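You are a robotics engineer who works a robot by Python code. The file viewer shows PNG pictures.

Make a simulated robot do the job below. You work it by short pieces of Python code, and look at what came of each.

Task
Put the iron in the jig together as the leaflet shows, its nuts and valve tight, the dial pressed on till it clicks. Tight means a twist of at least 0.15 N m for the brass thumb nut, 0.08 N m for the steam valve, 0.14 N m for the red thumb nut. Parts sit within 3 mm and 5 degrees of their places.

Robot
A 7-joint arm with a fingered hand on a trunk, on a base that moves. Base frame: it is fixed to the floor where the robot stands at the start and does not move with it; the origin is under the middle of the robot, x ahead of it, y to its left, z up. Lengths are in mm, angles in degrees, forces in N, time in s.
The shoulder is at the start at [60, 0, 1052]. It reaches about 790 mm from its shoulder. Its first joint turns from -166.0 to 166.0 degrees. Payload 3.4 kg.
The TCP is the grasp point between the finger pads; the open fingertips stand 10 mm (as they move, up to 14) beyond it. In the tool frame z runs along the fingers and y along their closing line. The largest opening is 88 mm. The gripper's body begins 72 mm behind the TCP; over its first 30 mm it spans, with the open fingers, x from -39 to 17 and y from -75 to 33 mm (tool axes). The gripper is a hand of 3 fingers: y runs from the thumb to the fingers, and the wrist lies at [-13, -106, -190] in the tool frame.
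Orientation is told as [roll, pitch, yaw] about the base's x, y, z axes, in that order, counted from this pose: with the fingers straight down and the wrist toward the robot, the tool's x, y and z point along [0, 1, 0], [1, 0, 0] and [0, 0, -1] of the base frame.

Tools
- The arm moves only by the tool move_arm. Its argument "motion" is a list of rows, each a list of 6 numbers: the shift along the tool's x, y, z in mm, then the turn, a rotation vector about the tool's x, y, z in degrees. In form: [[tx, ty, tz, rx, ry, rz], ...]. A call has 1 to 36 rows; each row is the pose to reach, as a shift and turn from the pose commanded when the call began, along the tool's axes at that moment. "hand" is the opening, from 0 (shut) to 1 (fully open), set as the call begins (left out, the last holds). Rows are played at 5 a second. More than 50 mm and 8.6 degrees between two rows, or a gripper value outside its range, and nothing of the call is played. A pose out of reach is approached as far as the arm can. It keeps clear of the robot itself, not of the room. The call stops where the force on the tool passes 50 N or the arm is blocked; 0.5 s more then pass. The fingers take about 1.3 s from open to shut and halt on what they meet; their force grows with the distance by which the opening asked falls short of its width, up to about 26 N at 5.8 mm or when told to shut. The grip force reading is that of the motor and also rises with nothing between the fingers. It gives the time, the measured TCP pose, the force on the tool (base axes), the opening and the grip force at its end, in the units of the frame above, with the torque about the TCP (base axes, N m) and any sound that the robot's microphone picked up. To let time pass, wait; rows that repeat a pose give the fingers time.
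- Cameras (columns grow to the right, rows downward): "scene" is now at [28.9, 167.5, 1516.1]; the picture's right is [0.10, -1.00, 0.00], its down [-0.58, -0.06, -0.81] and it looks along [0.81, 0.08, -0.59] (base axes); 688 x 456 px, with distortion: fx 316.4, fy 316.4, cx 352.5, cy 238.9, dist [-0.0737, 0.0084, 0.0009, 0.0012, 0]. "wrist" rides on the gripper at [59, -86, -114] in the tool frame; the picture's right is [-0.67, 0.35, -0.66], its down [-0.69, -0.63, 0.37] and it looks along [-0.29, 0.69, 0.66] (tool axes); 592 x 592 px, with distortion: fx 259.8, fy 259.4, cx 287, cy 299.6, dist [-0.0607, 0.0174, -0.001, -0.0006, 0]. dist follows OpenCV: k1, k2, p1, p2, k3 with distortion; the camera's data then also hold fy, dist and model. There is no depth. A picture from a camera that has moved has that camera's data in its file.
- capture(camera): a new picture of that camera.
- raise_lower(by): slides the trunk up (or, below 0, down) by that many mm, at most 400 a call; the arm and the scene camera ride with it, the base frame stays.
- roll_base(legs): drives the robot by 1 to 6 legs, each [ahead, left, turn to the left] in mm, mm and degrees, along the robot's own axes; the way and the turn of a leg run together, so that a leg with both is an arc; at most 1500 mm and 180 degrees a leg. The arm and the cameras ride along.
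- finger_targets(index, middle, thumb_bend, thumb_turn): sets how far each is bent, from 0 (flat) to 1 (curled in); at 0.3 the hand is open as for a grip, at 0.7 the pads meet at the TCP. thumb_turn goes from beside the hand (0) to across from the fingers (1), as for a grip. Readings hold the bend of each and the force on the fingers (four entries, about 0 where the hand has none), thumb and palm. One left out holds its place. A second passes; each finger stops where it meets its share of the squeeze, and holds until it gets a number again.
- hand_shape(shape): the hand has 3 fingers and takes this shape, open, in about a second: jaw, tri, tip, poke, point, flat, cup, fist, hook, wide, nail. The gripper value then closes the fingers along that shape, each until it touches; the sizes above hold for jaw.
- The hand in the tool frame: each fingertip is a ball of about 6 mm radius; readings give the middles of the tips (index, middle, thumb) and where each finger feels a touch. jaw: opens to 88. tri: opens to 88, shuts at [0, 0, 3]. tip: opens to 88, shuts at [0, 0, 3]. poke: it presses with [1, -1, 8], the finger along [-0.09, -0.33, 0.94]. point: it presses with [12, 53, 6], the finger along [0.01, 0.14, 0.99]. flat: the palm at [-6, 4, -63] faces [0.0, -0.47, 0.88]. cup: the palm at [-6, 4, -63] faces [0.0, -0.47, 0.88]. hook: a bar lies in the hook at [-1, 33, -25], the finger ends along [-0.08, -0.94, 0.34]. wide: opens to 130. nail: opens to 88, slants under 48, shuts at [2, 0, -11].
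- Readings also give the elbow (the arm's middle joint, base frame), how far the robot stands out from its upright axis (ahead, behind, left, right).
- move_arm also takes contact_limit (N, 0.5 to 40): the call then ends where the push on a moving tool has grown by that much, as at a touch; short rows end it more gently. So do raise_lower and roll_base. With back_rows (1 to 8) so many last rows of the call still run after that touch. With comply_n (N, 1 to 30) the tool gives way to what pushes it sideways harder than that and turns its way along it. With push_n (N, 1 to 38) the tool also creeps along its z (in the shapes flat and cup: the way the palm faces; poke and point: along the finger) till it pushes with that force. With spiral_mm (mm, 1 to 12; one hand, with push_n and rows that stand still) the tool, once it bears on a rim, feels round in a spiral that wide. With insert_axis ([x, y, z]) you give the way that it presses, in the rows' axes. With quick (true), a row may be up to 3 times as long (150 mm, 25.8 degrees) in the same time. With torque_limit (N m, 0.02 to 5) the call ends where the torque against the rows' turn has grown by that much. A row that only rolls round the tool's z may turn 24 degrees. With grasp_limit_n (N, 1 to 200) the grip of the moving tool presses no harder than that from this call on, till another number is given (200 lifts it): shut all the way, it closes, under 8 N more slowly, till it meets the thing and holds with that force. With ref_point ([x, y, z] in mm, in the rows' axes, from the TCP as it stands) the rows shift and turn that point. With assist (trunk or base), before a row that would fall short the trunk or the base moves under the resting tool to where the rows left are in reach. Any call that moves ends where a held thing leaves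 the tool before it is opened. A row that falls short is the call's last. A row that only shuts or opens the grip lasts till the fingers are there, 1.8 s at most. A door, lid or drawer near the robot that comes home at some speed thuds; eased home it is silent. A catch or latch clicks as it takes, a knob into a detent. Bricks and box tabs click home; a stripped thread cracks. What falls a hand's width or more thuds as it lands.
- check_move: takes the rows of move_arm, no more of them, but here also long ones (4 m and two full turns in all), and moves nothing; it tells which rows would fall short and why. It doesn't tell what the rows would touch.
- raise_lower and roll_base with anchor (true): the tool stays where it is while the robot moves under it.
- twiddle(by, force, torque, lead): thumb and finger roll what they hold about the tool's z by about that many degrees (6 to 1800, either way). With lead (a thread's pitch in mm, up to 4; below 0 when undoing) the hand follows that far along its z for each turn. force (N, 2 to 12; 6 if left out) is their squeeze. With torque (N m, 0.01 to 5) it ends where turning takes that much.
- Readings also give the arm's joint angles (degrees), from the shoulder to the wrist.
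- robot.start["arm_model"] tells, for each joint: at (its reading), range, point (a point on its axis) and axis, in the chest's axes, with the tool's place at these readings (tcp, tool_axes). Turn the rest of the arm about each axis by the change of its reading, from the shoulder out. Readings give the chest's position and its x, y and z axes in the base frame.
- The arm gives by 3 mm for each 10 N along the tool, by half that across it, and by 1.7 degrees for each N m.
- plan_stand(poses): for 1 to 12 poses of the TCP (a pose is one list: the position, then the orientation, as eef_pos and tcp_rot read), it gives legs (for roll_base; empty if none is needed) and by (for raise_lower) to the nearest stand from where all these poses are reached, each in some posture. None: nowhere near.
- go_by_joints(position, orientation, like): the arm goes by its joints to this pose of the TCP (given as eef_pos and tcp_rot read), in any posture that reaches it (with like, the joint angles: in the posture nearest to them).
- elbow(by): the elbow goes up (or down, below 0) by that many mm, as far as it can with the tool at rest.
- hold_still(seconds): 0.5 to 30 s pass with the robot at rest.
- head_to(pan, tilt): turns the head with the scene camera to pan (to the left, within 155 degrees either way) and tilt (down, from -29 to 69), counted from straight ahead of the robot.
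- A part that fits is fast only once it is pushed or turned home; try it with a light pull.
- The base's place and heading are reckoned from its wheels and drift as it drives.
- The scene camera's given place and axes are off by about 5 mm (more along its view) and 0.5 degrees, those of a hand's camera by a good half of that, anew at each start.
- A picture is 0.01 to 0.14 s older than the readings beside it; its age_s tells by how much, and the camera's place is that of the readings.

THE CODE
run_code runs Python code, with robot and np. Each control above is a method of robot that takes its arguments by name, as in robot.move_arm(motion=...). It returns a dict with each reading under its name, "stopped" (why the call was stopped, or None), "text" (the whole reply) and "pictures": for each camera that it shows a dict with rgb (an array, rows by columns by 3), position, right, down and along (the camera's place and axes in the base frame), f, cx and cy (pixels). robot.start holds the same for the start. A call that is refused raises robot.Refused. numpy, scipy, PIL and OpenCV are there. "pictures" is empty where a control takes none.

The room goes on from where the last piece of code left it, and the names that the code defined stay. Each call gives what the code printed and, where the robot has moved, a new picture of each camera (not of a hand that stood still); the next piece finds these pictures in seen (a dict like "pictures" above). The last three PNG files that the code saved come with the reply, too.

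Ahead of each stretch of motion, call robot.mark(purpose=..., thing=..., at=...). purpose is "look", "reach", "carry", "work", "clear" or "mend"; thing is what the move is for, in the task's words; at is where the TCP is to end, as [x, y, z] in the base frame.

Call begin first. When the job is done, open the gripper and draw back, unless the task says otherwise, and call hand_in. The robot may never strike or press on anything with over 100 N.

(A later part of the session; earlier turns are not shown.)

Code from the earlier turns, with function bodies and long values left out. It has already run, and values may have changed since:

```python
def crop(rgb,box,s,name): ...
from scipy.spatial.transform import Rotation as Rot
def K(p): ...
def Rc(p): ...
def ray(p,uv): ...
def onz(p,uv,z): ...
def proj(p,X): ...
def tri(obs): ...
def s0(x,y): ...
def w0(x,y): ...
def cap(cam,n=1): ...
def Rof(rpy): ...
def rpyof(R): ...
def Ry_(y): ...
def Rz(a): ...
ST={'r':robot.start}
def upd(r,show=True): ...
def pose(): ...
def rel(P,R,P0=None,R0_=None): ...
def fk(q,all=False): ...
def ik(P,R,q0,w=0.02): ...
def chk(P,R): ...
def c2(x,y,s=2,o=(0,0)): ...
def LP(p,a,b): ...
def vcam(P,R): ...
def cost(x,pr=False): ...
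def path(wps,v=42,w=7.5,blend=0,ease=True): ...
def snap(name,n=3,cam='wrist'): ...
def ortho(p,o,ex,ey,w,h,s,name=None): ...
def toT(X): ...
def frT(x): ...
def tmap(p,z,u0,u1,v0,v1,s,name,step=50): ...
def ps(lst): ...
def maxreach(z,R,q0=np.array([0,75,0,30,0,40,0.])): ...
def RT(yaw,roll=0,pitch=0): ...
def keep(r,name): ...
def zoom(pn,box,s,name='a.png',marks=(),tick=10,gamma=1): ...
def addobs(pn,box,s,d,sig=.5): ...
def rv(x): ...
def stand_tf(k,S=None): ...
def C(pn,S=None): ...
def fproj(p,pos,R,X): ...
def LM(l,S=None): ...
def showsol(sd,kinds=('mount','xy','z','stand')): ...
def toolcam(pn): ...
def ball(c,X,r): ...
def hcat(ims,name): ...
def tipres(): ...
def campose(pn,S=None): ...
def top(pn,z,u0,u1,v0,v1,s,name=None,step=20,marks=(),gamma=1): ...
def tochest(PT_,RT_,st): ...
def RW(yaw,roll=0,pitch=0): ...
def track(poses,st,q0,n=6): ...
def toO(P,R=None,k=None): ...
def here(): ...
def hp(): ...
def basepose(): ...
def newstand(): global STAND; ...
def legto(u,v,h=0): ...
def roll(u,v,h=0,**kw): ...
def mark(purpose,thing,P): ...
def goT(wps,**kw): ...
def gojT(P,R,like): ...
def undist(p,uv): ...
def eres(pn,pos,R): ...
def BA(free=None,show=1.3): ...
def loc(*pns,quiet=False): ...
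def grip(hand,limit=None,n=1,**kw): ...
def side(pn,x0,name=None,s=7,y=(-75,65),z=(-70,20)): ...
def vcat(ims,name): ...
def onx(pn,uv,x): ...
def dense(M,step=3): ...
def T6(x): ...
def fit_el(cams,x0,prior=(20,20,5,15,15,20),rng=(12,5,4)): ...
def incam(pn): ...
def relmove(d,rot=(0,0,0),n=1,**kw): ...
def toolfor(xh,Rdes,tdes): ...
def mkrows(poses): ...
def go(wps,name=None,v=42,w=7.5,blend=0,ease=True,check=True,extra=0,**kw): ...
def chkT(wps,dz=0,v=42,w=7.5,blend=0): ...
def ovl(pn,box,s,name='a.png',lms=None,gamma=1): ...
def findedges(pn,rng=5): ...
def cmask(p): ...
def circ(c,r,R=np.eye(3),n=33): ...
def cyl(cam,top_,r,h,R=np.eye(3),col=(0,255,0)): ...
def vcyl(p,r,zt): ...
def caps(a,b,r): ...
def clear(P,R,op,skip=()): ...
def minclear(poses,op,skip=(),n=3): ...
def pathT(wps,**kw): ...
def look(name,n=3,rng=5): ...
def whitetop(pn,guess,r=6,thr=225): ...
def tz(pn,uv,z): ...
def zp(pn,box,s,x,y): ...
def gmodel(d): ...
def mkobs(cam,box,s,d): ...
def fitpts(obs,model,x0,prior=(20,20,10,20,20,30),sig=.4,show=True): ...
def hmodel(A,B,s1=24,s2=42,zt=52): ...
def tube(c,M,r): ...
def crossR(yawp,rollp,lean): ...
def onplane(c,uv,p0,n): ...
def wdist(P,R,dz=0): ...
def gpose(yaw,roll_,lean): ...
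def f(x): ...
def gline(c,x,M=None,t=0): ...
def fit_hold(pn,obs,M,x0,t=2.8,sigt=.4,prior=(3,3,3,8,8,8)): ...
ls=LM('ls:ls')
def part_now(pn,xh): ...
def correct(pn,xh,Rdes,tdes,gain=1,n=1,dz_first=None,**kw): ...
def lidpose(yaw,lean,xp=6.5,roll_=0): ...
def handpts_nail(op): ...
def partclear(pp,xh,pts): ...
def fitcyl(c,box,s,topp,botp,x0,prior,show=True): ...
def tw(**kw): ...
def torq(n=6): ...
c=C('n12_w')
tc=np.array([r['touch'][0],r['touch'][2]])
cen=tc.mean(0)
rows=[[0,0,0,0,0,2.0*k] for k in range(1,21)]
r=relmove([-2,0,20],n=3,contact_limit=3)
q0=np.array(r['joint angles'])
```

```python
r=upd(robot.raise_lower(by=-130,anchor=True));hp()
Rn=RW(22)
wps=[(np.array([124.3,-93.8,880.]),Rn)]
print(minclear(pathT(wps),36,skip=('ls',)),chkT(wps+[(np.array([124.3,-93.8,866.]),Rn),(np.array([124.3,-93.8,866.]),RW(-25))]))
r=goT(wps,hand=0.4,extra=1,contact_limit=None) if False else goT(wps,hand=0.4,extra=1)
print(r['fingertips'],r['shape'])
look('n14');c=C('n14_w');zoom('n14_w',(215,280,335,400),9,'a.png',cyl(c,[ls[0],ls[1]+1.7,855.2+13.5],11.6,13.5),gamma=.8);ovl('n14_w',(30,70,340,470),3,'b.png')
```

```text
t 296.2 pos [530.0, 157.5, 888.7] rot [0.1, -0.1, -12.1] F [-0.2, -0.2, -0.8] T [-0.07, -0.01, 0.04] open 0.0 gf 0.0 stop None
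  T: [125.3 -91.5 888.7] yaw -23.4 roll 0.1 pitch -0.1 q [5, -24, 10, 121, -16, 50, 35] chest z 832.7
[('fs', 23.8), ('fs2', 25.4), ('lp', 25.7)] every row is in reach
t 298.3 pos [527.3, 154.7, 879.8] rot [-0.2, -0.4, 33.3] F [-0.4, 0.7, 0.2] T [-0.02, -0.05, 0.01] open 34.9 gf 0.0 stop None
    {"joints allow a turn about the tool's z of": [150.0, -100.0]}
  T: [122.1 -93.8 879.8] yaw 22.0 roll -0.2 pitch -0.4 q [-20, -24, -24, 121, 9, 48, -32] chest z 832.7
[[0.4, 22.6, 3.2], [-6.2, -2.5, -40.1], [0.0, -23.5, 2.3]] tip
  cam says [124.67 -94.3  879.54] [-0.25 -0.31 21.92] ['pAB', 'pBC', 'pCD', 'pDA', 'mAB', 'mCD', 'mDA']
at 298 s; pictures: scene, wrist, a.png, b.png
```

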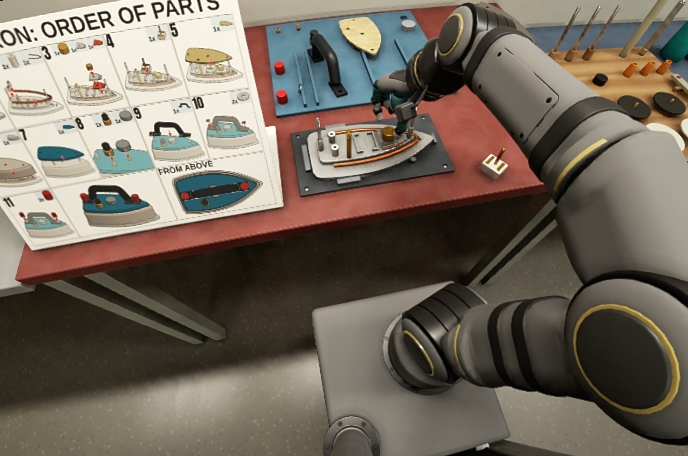

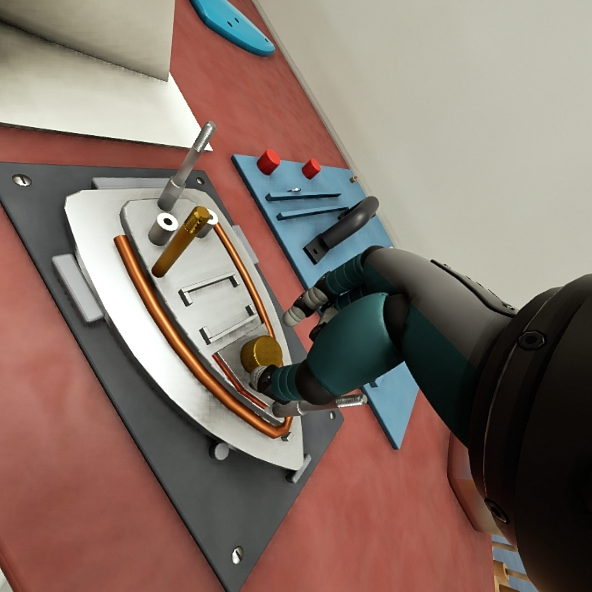

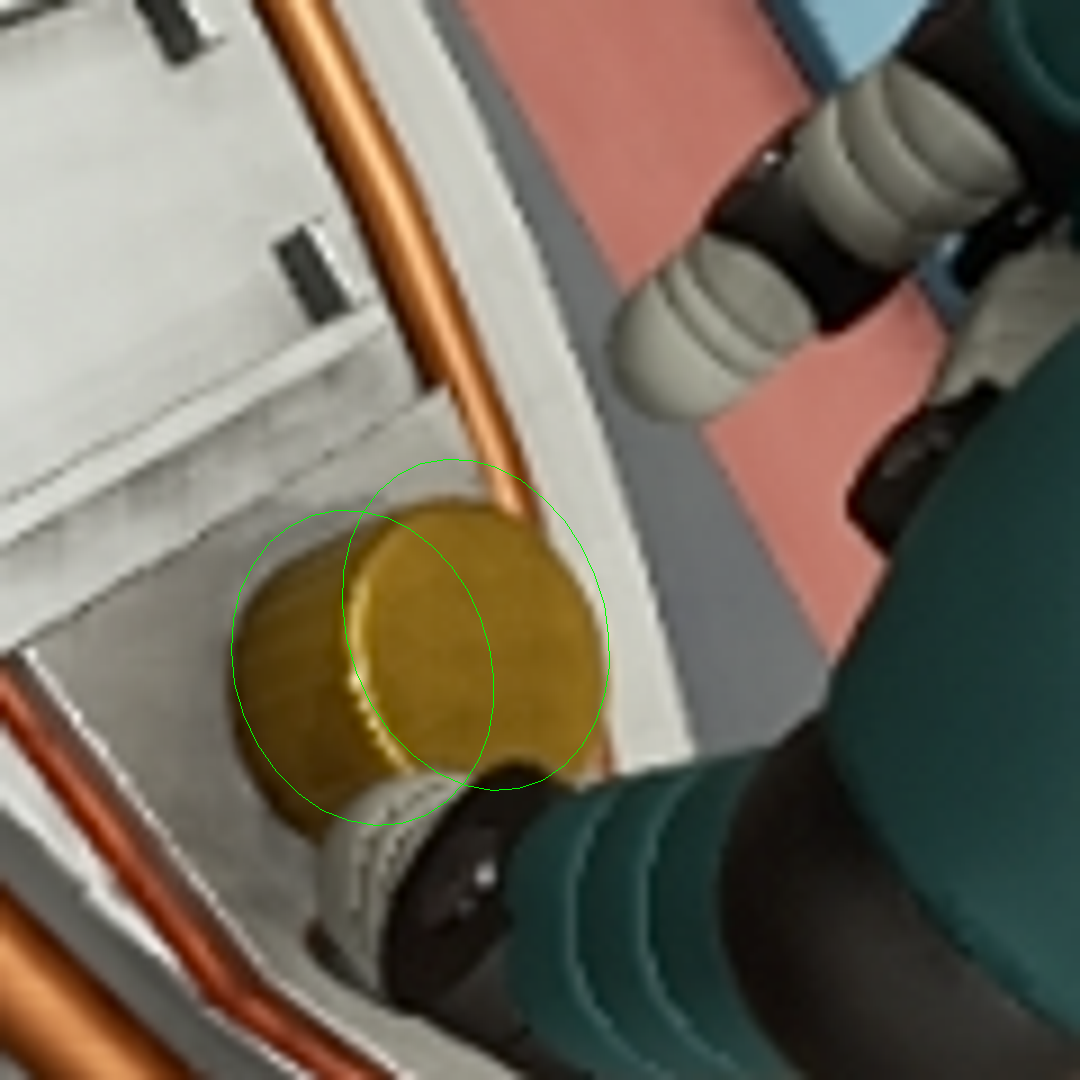

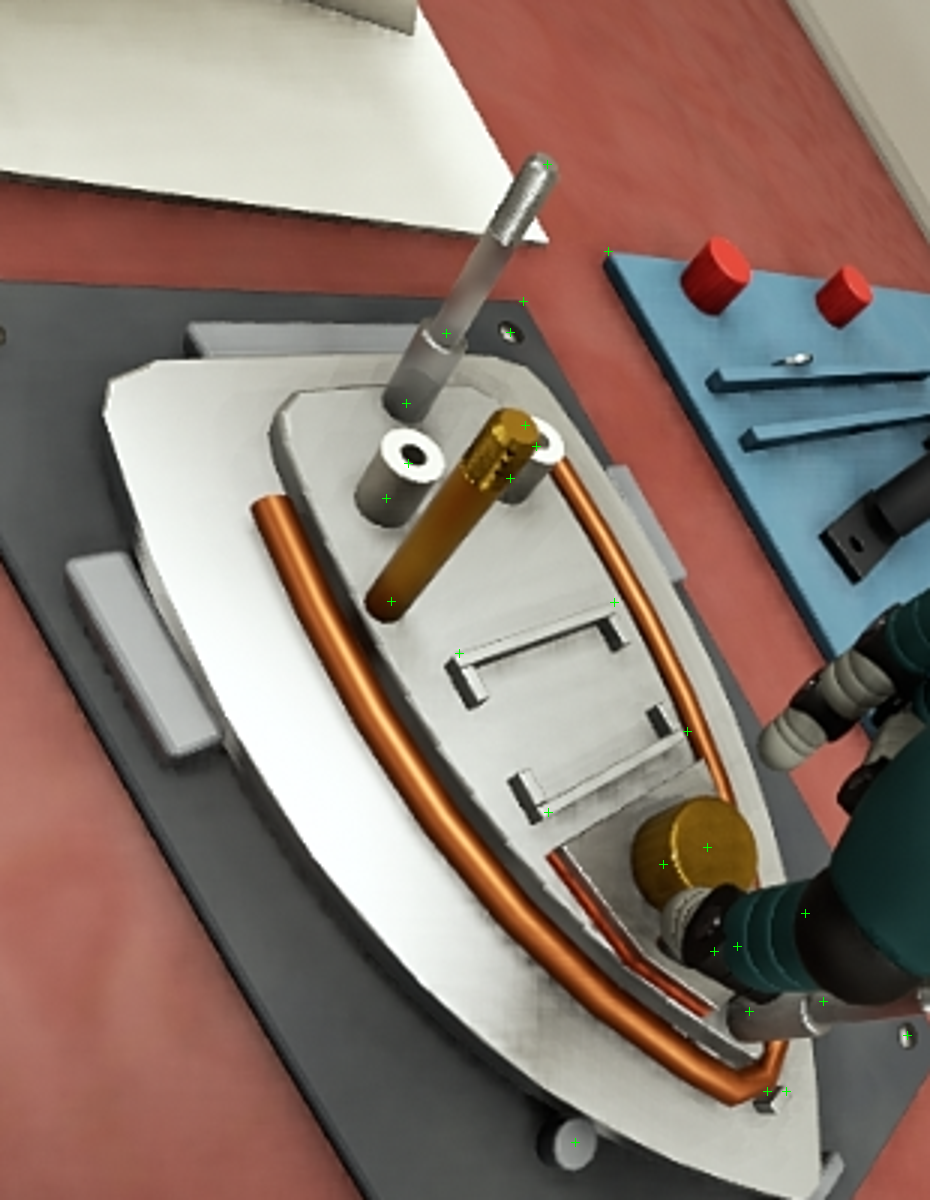

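```python
xn,mk=fitcyl(c,(215,280),9,[(460,499),(540,540),(595,625),(606,690),(342,630),(355,710),(375,535)],[(228,690),(245,610),(260,790),(310,835)],[122.5,-95.5,855.2,11.6,13.5,0,0],[3,3,.4,.12,.3,.1,.1])
Pt,Rt=incam('n14_w');d=np.r_[xn[:2],866.0]-Rt@np.array([0,-1.0,0])-Pt;print(d.round(2))
r=relmove(d,[0,0,0],n=3,extra=1,contact_limit=3);print(r.get('touch'))
look('n15');c=C('n15_w');Pt,Rt=incam('n15_w');print('nut in tool',(Rt.T@(np.r_[xn[:2],862]-Pt)).round(2))
zoom('n15_w',(215,280,335,400),9,'a.png',cyl(c,[xn[0],xn[1],xn[2]+13.5],11.6,13.5),gamma=.8)
```

```text
cyl [121.75 -95.93 855.09  11.39  13.48   0.01   0.01] rms 0.22 sd [0.37 0.2  0.42 0.13 0.23 0.1  0.1 ]
[ -1.99  -1.25 -13.53]
t 299.7 pos [527.4, 154.0, 865.7] rot [-0.2, -0.4, 33.3] F [0.4, 0.3, -0.1] T [0.02, 0.02, 0.0] open 34.9 gf 0.1 stop None
    {"joints allow a turn about the tool's z of": [160.0, -110.0]}
  T: [122.1 -94.5 865.7] yaw 22.0 roll -0.2 pitch -0.4 q [-20, -24, -25, 124, 9, 45, -32] chest z 832.7
None
  cam says [122.62 -94.53 865.32] [-0.19 -0.31 21.92] ['pAB', 'pBC', 'pCD', 'pDA', 'mAB', 'mCD', 'mDA']
nut in tool [-0.97 -1.34  3.32]
at 300 s; pictures: scene, wrist, a.png
```

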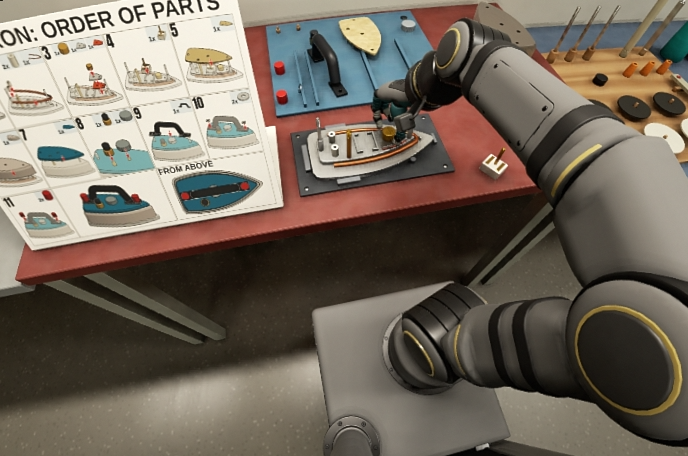

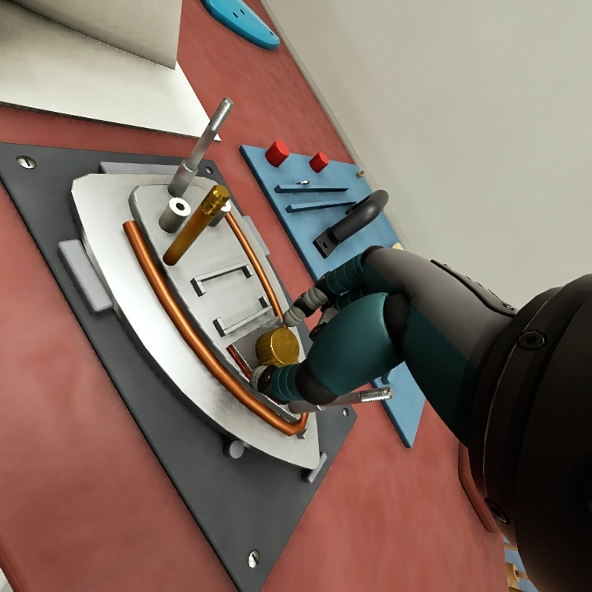

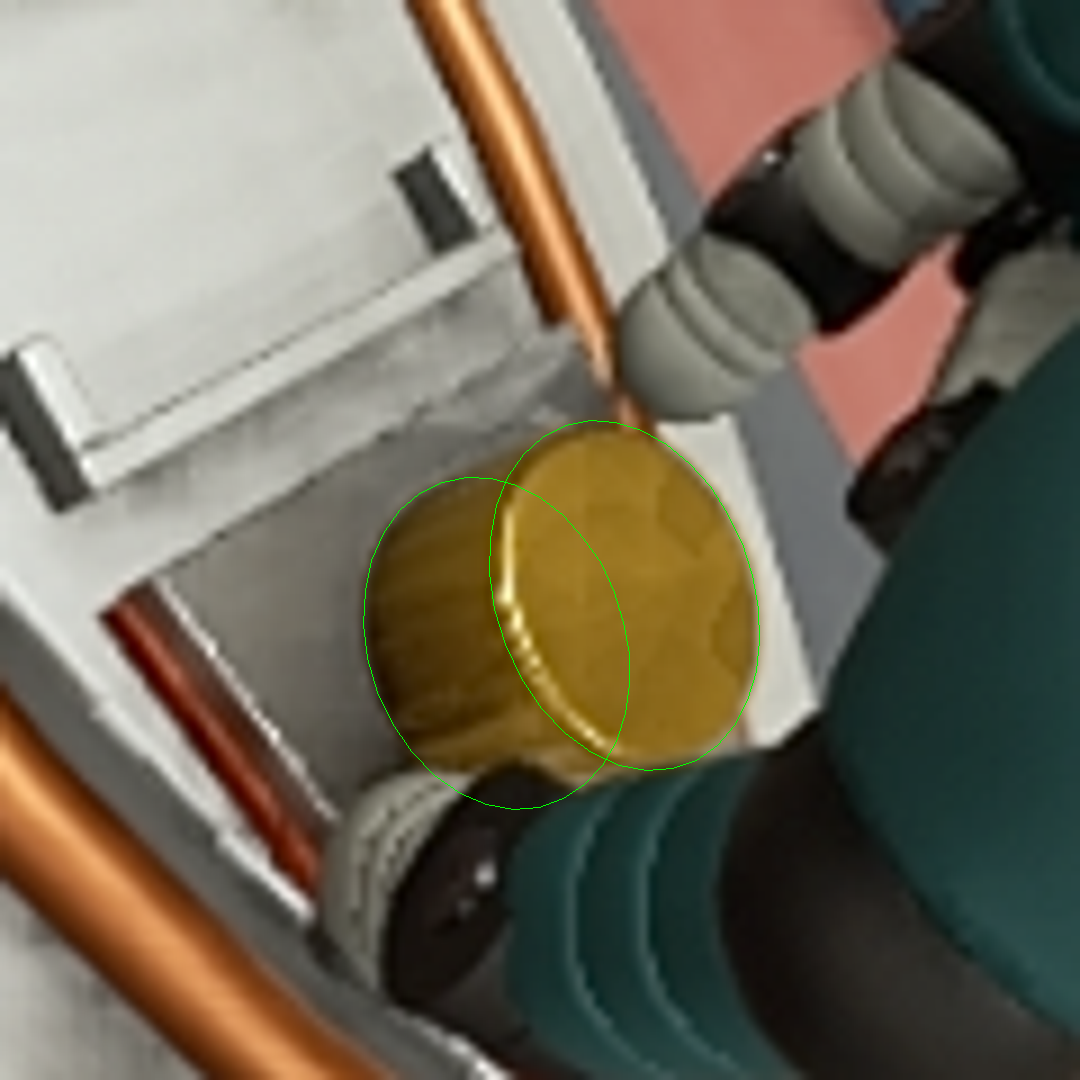

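```python
mark('work','brass thumb nut',[122.3,-95.6,865.5])
r=upd(robot.move_arm(motion=[[-0.7,-0.5,0,0,0,0]]))
r=tw(by=180,force=12,torque=0.2,lead=1.0)
look('n16');c=C('n16_w');Pt,Rt=incam('n16_w');print('nut in tool',(Rt.T@(np.r_[xn[:2],862]-Pt)).round(2))
zoom('n16_w',(215,280,335,400),9,'a.png',cyl(c,[xn[0],xn[1],xn[2]+13.5],11.6,13.5),gamma=.8)
```

```text
t 300.1 pos [526.8, 153.5, 865.2] rot [-0.2, -0.4, 33.3] F [-0.5, -0.4, -0.1] T [-0.02, 0.03, 0.0] open 34.9 gf 0.0 stop None
    {"joints allow a turn about the tool's z of": [160.0, -110.0]}
t 325.6 pos [530.2, 152.6, 862.8] rot [0.4, -0.4, -1.9] F [0.1, -0.5, 0.9] T [0.01, 0.01, 0.02] open 25.2 gf 0.1 stop the twist at the wrist rose to the torque asked for
    {'mean force': [-0.28, -0.06, 0.81], 'touch': [None, None, [-2.4, -23.2, 9.5]], 'fingers rolled': 99.0, 'strokes': 4}
{'fingertips': [[1.6, 15.4, 3.2], [-7.1, -2.5, -49.6], [-5.2, -19.9, 2.3]]} ['mean force: [-0.28, -0.06, 0.81]', 'touch: [-, -, [-2.4, -23.2, 9.5]]', 'fingers rolled: 99.0', 'strokes: 4']
  T: [124.6 -96.4 862.8] yaw -13.2 roll 0.4 pitch -0.4 q [3, -25, 4, 127, -10, 42, 20] chest z 832.7
  cam says [124.64 -96.27 863.64] [  0.44  -0.42 -13.22] ['pAB', 'pBC', 'pCD', 'pDA', 'mAB', 'mCD', 'mDA']
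nut in tool [-0.34 -2.9   1.62]
at 326 s; pictures: scene, wrist, a.png
```

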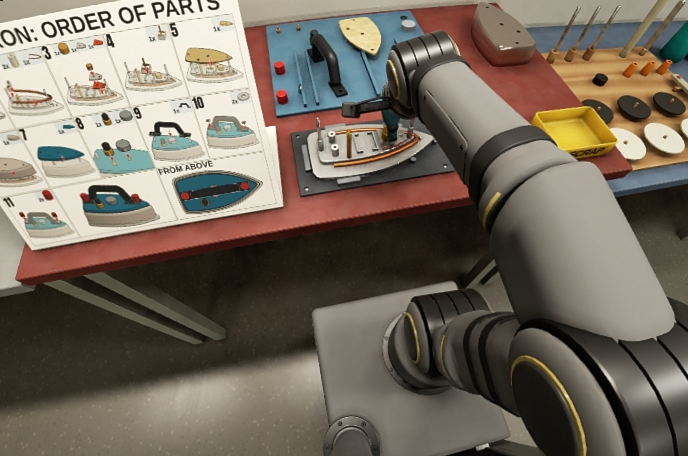

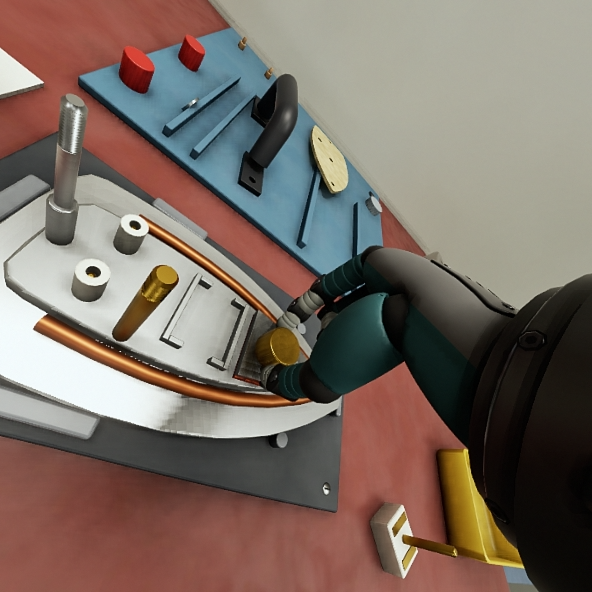

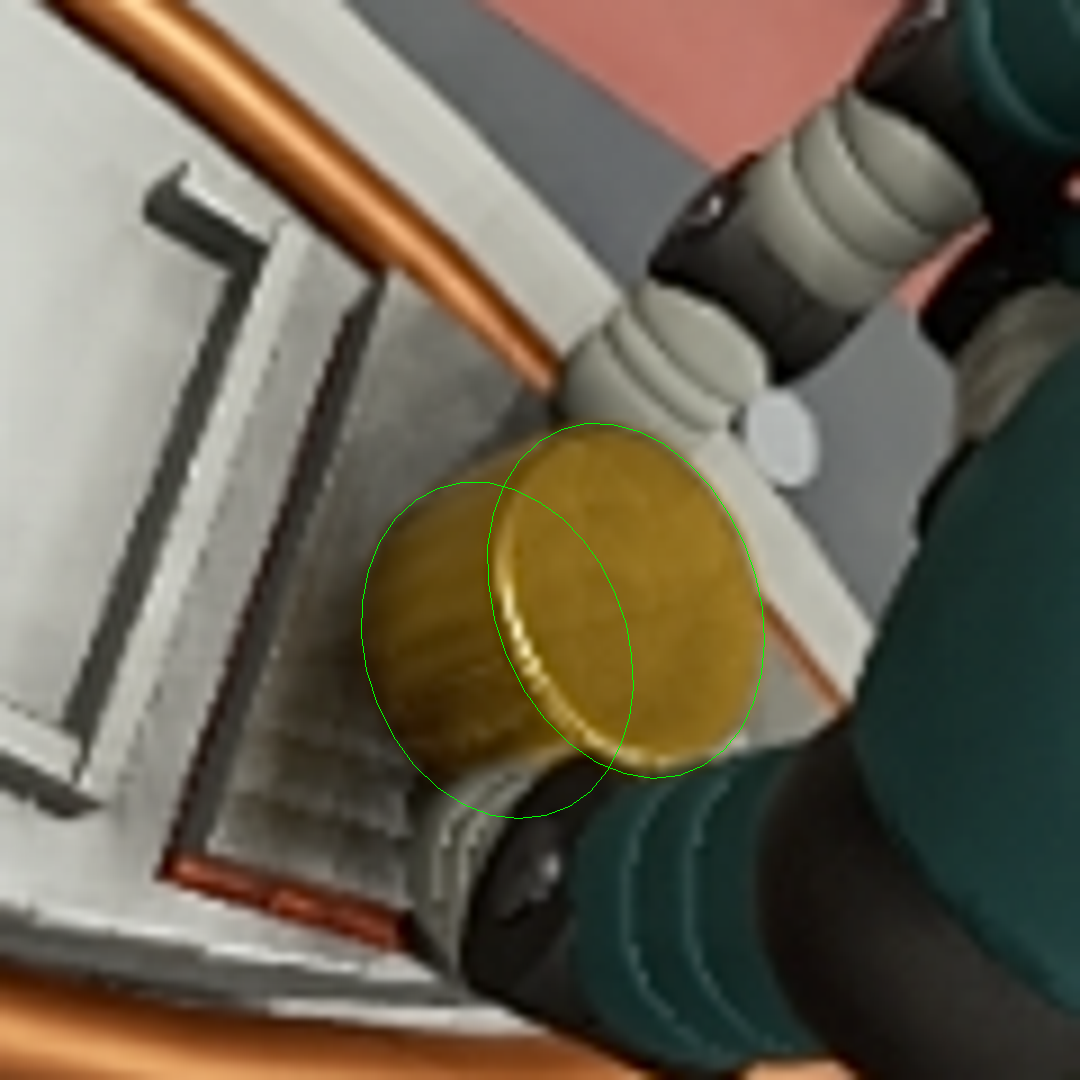

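```python
Rn=RW(14);P0,R0_=here();off=P0-Pt
tgt=np.r_[xn[:2],866.3]-Rn@np.array([0,-1.5,0])+off*.5
r=goT([(P0+[0,0,2.5],R0_),(tgt,Rn)],hand=0.38,extra=1)
look('n17');c=C('n17_w');Pt,Rt=incam('n17_w');e=Rt.T@(np.r_[xn[:2],862]-Pt);print('nut in tool',e.round(2))
zoom('n17_w',(215,280,335,400),9,'a.png',cyl(c,[xn[0],xn[1],xn[2]+13.5],11.6,13.5),gamma=.8)
```

```text
t 327.4 pos [527.5, 153.0, 866.0] rot [-0.2, 0.1, 25.2] F [0.5, -0.6, -0.6] T [0.01, 0.01, 0.0] open 35.6 gf 0.0 stop None
    {"joints allow a turn about the tool's z of": [150.0, -120.0]}
  T: [122.  -95.5 866. ] yaw 13.9 roll -0.2 pitch 0.1 q [-13, -25, -18, 125, 6, 44, -22] chest z 832.7
  cam says [123.19 -95.49 867.21] [-0.13  0.03 13.82] ['pAB', 'pBC', 'pCD', 'pDA', 'mAB', 'mCD', 'mDA']
nut in tool [-0.07 -1.5   5.21]
at 327 s; pictures: scene, wrist, a.png
```

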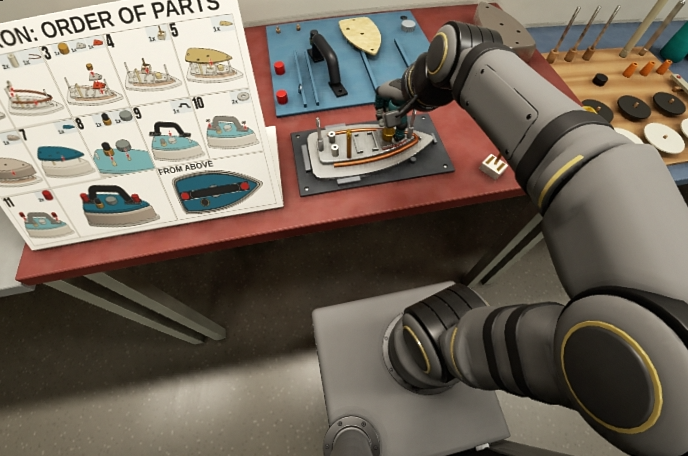

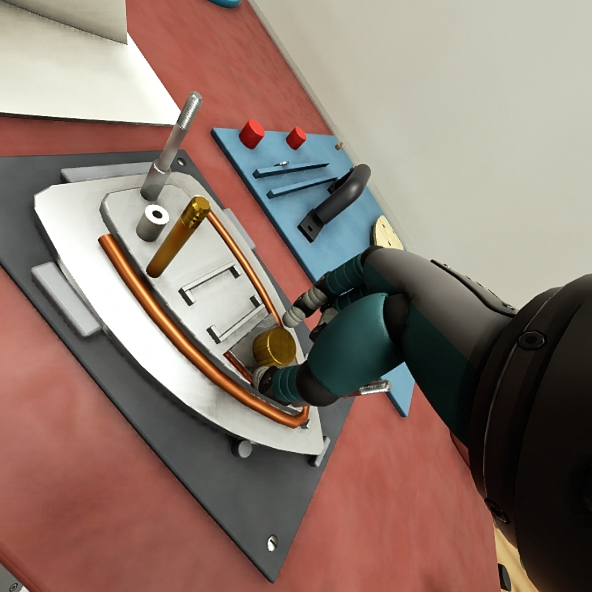

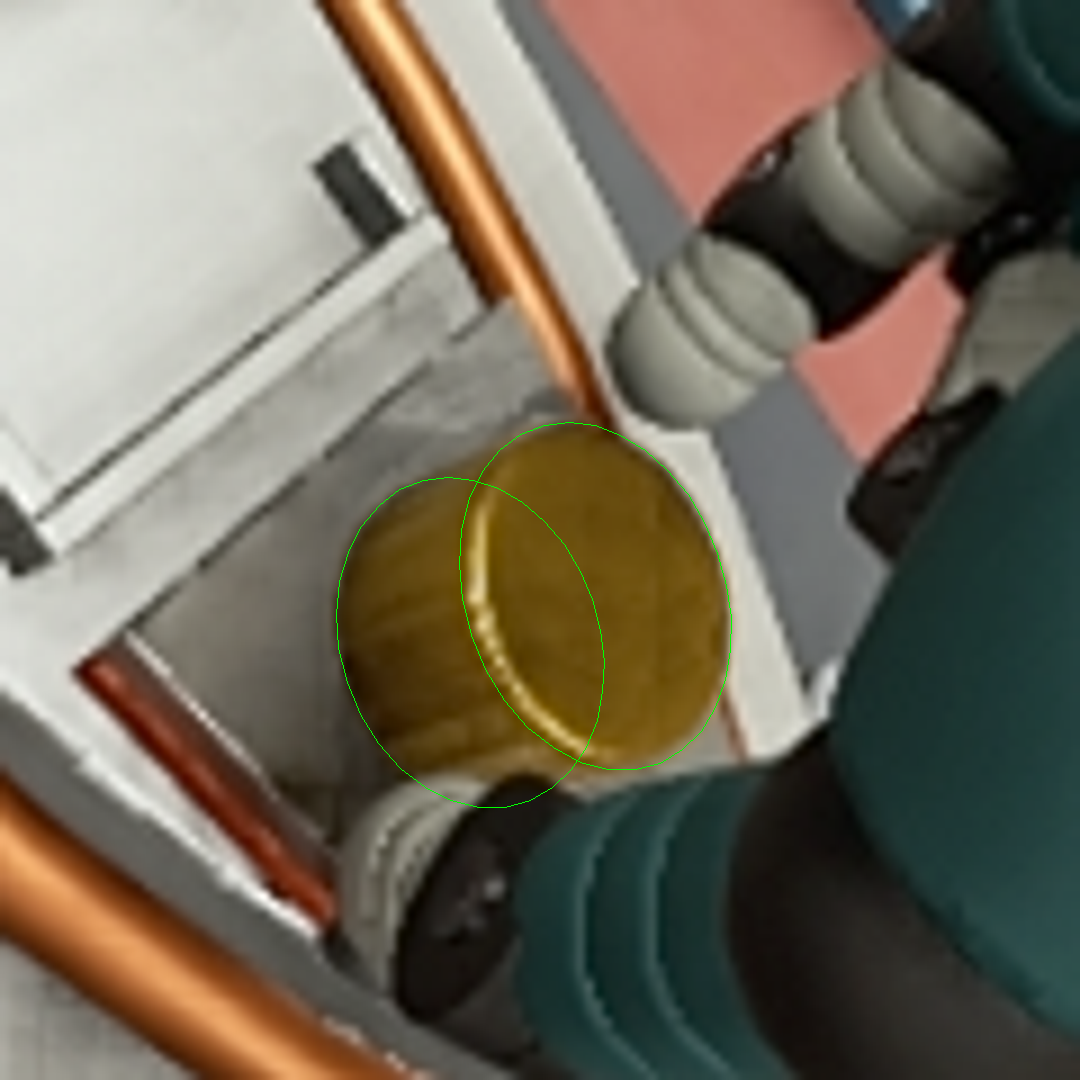

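```python
r=tw(by=120,force=12,torque=0.22,lead=1.0)
look('n18');c=C('n18_w');Pt,Rt=incam('n18_w');print('nut in tool',(Rt.T@(np.r_[xn[:2],862]-Pt)).round(2))
zoom('n18_w',(215,280,335,400),9,'a.png',cyl(c,[xn[0],xn[1],xn[2]+13.5],11.6,13.5),gamma=.8)
```

```text
t 360.4 pos [522.1, 151.8, 865.3] rot [-0.5, -0.1, 9.3] F [0.2, -0.2, -0.1] T [0.02, 0.02, -0.01] open 44.0 gf 0.0 stop None
    {'mean force': [-0.06, 0.51, -0.47], 'fingers rolled': 120.0, 'strokes': 4}
{'fingertips': [[-1.7, 27.7, 4.3], [-7.7, -2.4, -40.2], [-0.4, -29.2, 2.8]]} ['mean force: [-0.06, 0.51, -0.47]', 'fingers rolled: 120.0', 'strokes: 4']
  T: [116.5 -95.6 865.3] yaw -2.0 roll -0.5 pitch -0.1 q [-3, -27, -4, 128, -4, 42, 3] chest z 832.7
  cam says [117.03 -95.66 865.85] [-0.43 -0.02 -1.97] ['pAB', 'pBC', 'pCD', 'pDA', 'mAB', 'mCD', 'mDA']
nut in tool [-0.08  4.72  3.85]
at 360 s; pictures: scene, wrist, a.png
```

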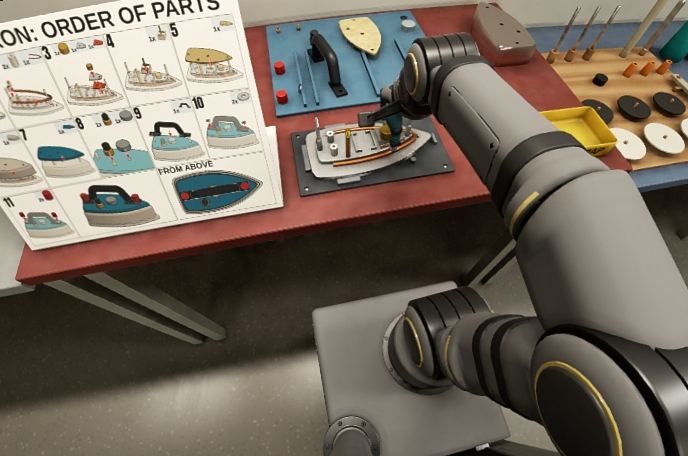

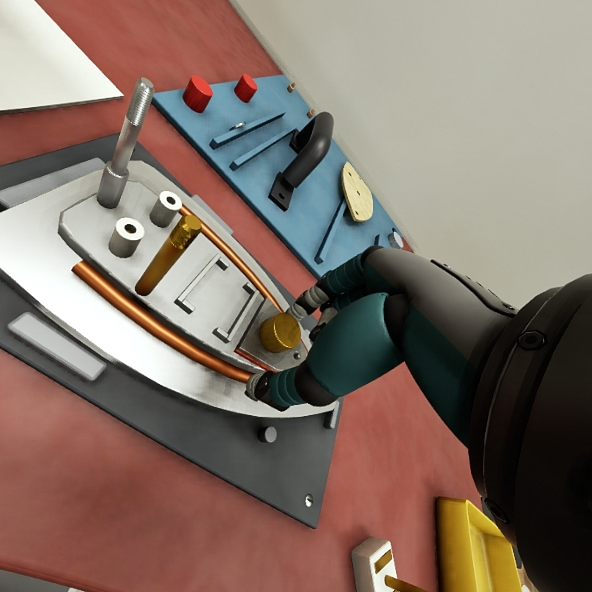

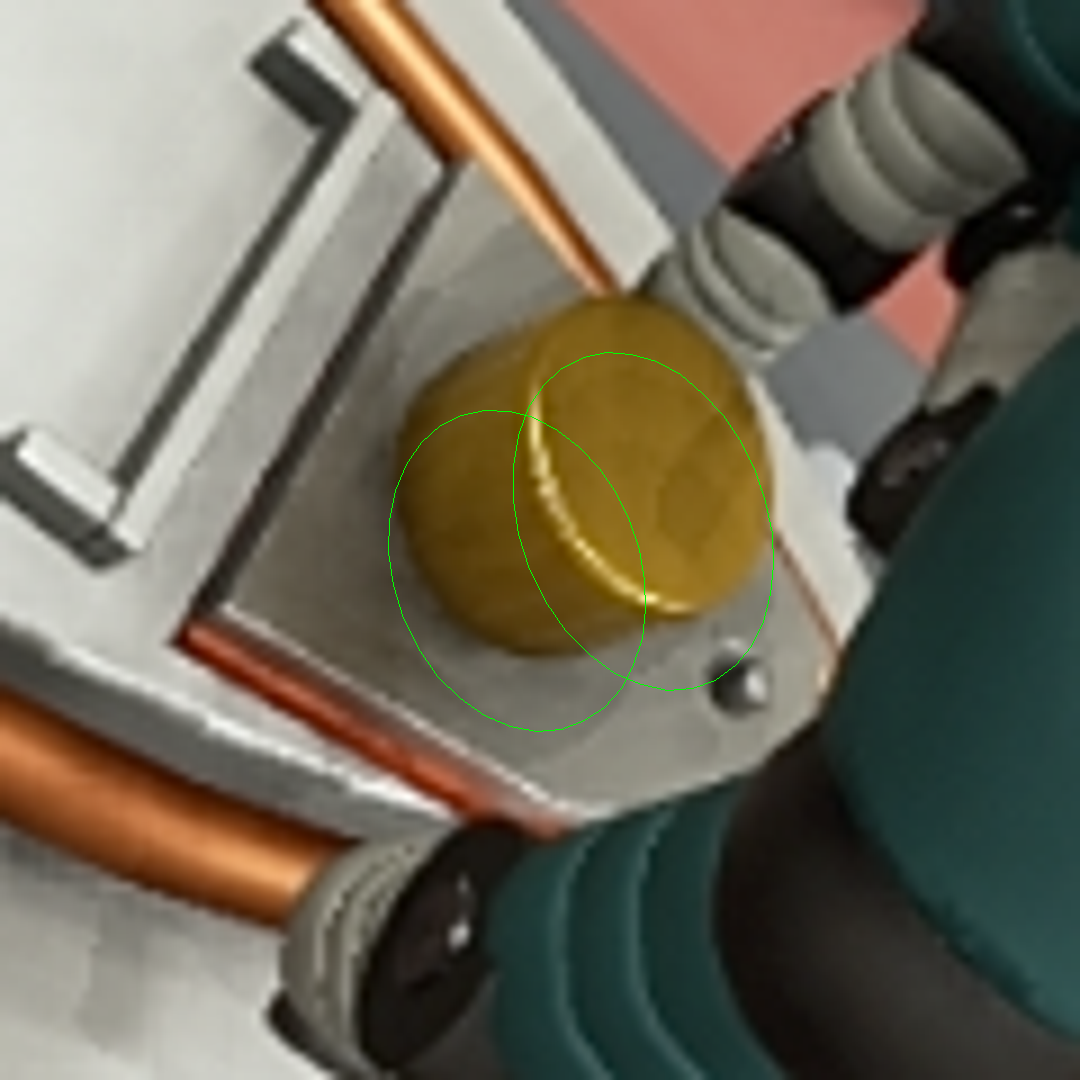

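```python
xn,mk=fitcyl(c,(215,280),9,[(620,293),(700,325),(760,410),(772,500),(745,580),(680,615),(600,580),(540,490),(528,400),(555,320)],[(397,460),(415,400),(420,570),(480,640),(540,657)],[126,-95.5,855.0,11.5,13.5,0,0],[3,3,.4,.12,.3,1,1])
ovl('n18_w',(0,60,350,500),3,'a.png')
mark('mend','brass thumb nut',[xn[0]+1,xn[1],865.3])
r=upd(robot.hand_shape(shape='tri'));print(r['fingertips'])
Rn=RW(10);P0,R0_=here();off=P0-Pt
tgt=np.r_[xn[:2],865.3]-Rn@np.array([0,-0.5,0])+off*.5
r=goT([(tgt,Rn)],hand=0.42,extra=2);print(r['fingertips'])
look('n19');c=C('n19_w');Pt,Rt=incam('n19_w');e=Rt.T@(np.r_[xn[:2],862]-Pt);print('nut in tool',e.round(2))
zoom('n19_w',(215,280,335,400),9,'b.png',cyl(c,[xn[0],xn[1],xn[2]+13.5],11.6,13.5),gamma=.8)
```

```text
cyl [126.34 -93.9  854.95  11.38  13.8    0.97   0.08] rms 0.19 sd [0.37 0.28 0.4  0.11 0.27 0.84 0.68]
t 361.3 pos [520.2, 151.1, 874.4] rot [-0.7, -0.9, 9.1] F [-10.0, -1.6, 18.7] T [-0.02, -0.3, -0.05] open 74.7 gf 0.1 stop None
    {'touch': [None, [-5.0, 19.9, 5.4], None]}
[[7.0, 48.4, 2.0], [-8.2, 22.4, -1.0], [0.2, -50.7, 1.3]]
t 362.9 pos [531.6, 155.2, 861.2] rot [0.5, 0.7, 21.1] F [0.4, -0.1, 0.4] T [-0.01, 0.02, 0.01] open 38.7 gf 4.8 stop None
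    {'mean force': [0.21, 0.17, 0.27], "joints allow a turn about the tool's z of": [150.0, -130.0]}
  T: [126.4 -94.1 861.2] yaw 9.8 roll 0.5 pitch 0.7 q [-11, -23, -15, 125, 5, 42, -16] chest z 832.9
[[7.0, 25.0, 2.7], [-6.9, 24.7, 3.5], [-0.1, -25.8, 2.3]]
  cam says [128.15 -93.69 861.27] [0.59 0.64 9.74] ['pAB', 'pBC', 'pCD', 'pDA', 'mAB', 'mCD', 'mDA']
nut in tool [ 0.1  -1.83 -0.7 ]
at 363 s; pictures: scene, wrist, a.png, b.png
```

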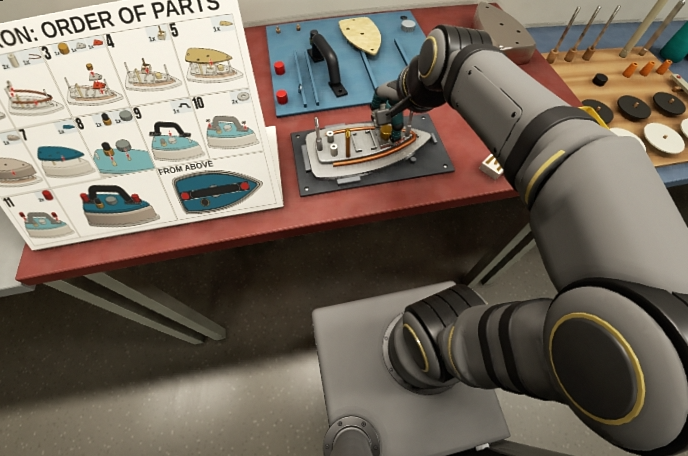

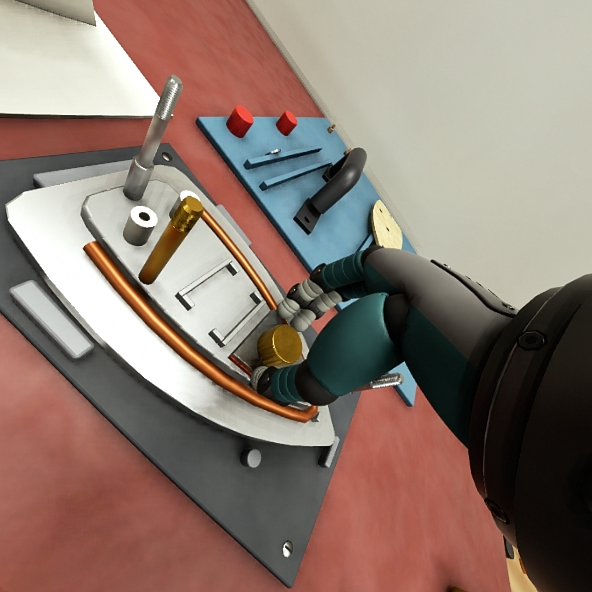

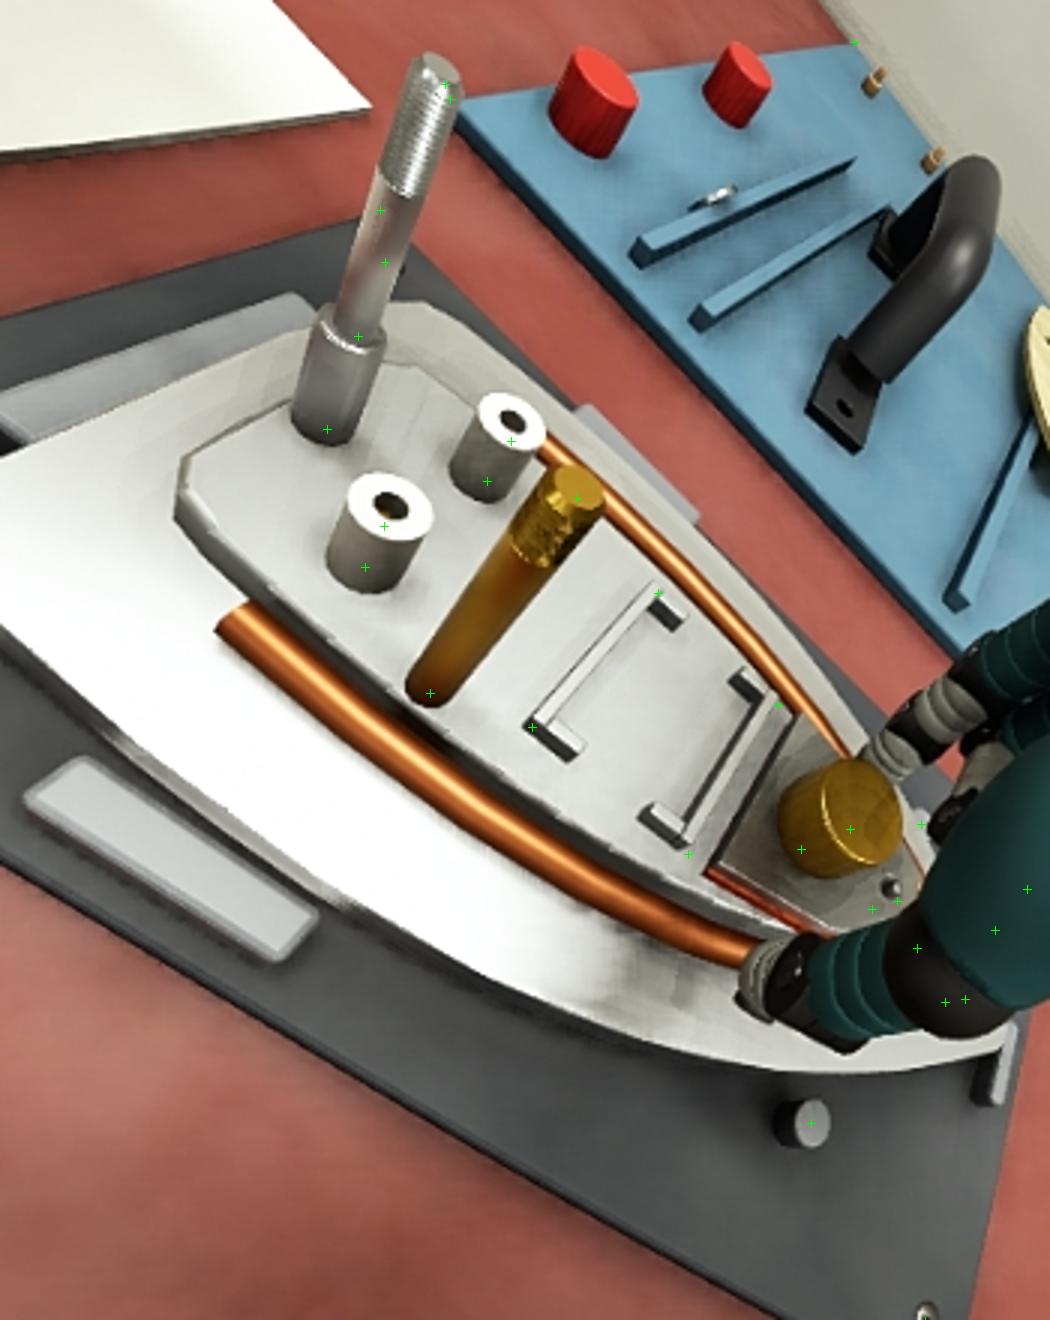

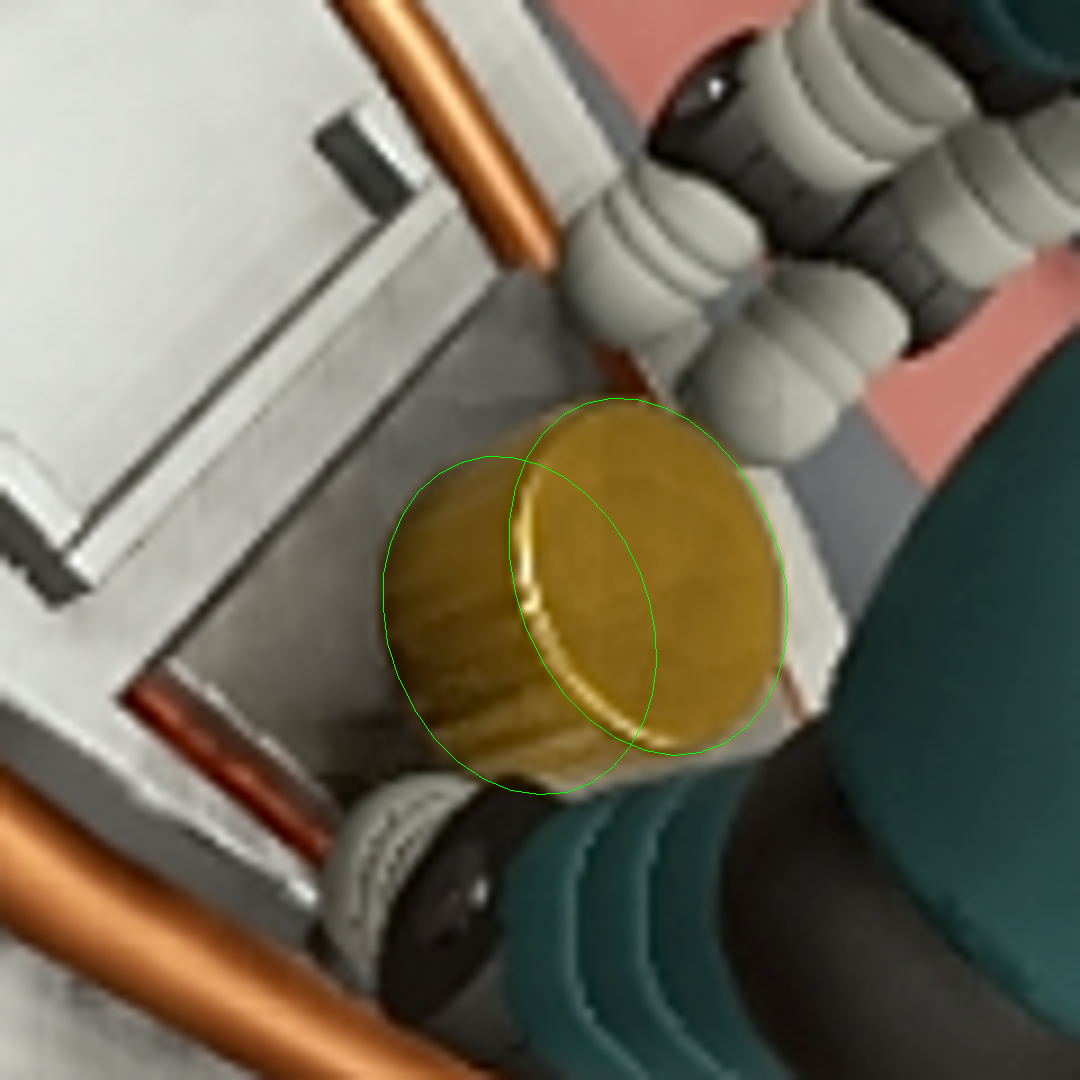

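```python
Rn=RW(9.8);rot=Rot.from_matrix(Rn@Rt.T).as_rotvec(degrees=True)
r=relmove(Rt@np.array([0,-1.1,0])+[0,0,3.8],rot,n=2,extra=1)
r=grip(0,14,n=4);print(r.get('touch'))
look('n20');c=C('n20_w');Pt,Rt=incam('n20_w');e=Rt.T@(np.r_[xn[:2],862]-Pt);print('nut in tool',e.round(2))
zoom('n20_w',(215,280,335,400),9,'b.png',cyl(c,[xn[0],xn[1],xn[2]+13.5],11.6,13.5),gamma=.8)
```

```text
t 364.4 pos [532.1, 154.6, 863.7] rot [0.0, 0.3, 21.6] F [-0.1, -0.1, -0.5] T [-0.03, -0.03, 0.0] open 36.9 gf 0.0 stop stopped in row 3: the held thing left the tool; the commanded pose is now the measured one
    {"joints allow a turn about the tool's z of": [150.0, -130.0], 'stopped in row 3': 'the held thing left the tool; the commanded pose is now the measured one'}
  T: [126.8 -94.8 863.7] yaw 10.3 roll 0.0 pitch 0.3 q [-11, -24, -14, 125, 4, 42, -16] chest z 832.9
t 366.1 pos [531.8, 154.6, 863.5] rot [0.0, 0.3, 21.6] F [-1.6, -1.0, -0.1] T [-0.01, -0.01, 0.01] open 15.2 gf 15.0 stop None
    {'mean force': [0.01, 0.02, 0.24], 'touch': [[5.9, 8.7, 2.5], [-5.4, 9.0, 3.2], [0.6, -11.4, 2.0]], "joints allow a turn about the tool's z of": [150.0, -130.0]}
  tips [[7.4, 11.1, 2.9], [-8.2, 11.3, 3.1], [0.2, -16.4, 2.4]] ff [6.4, 6.4, 0.0, 0.0, 12.4, 0.1]
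[[5.9, 8.7, 2.5], [-5.4, 9.0, 3.2], [0.6, -11.4, 2.0]]
  cam says [126.97 -93.67 863.92] [ 0.    0.29 10.23] ['pAB', 'pBC', 'pCD', 'pDA', 'mAB', 'mCD', 'mDA']
nut in tool [-0.12 -0.66  1.92]
at 366 s; pictures: scene, wrist, b.png
```

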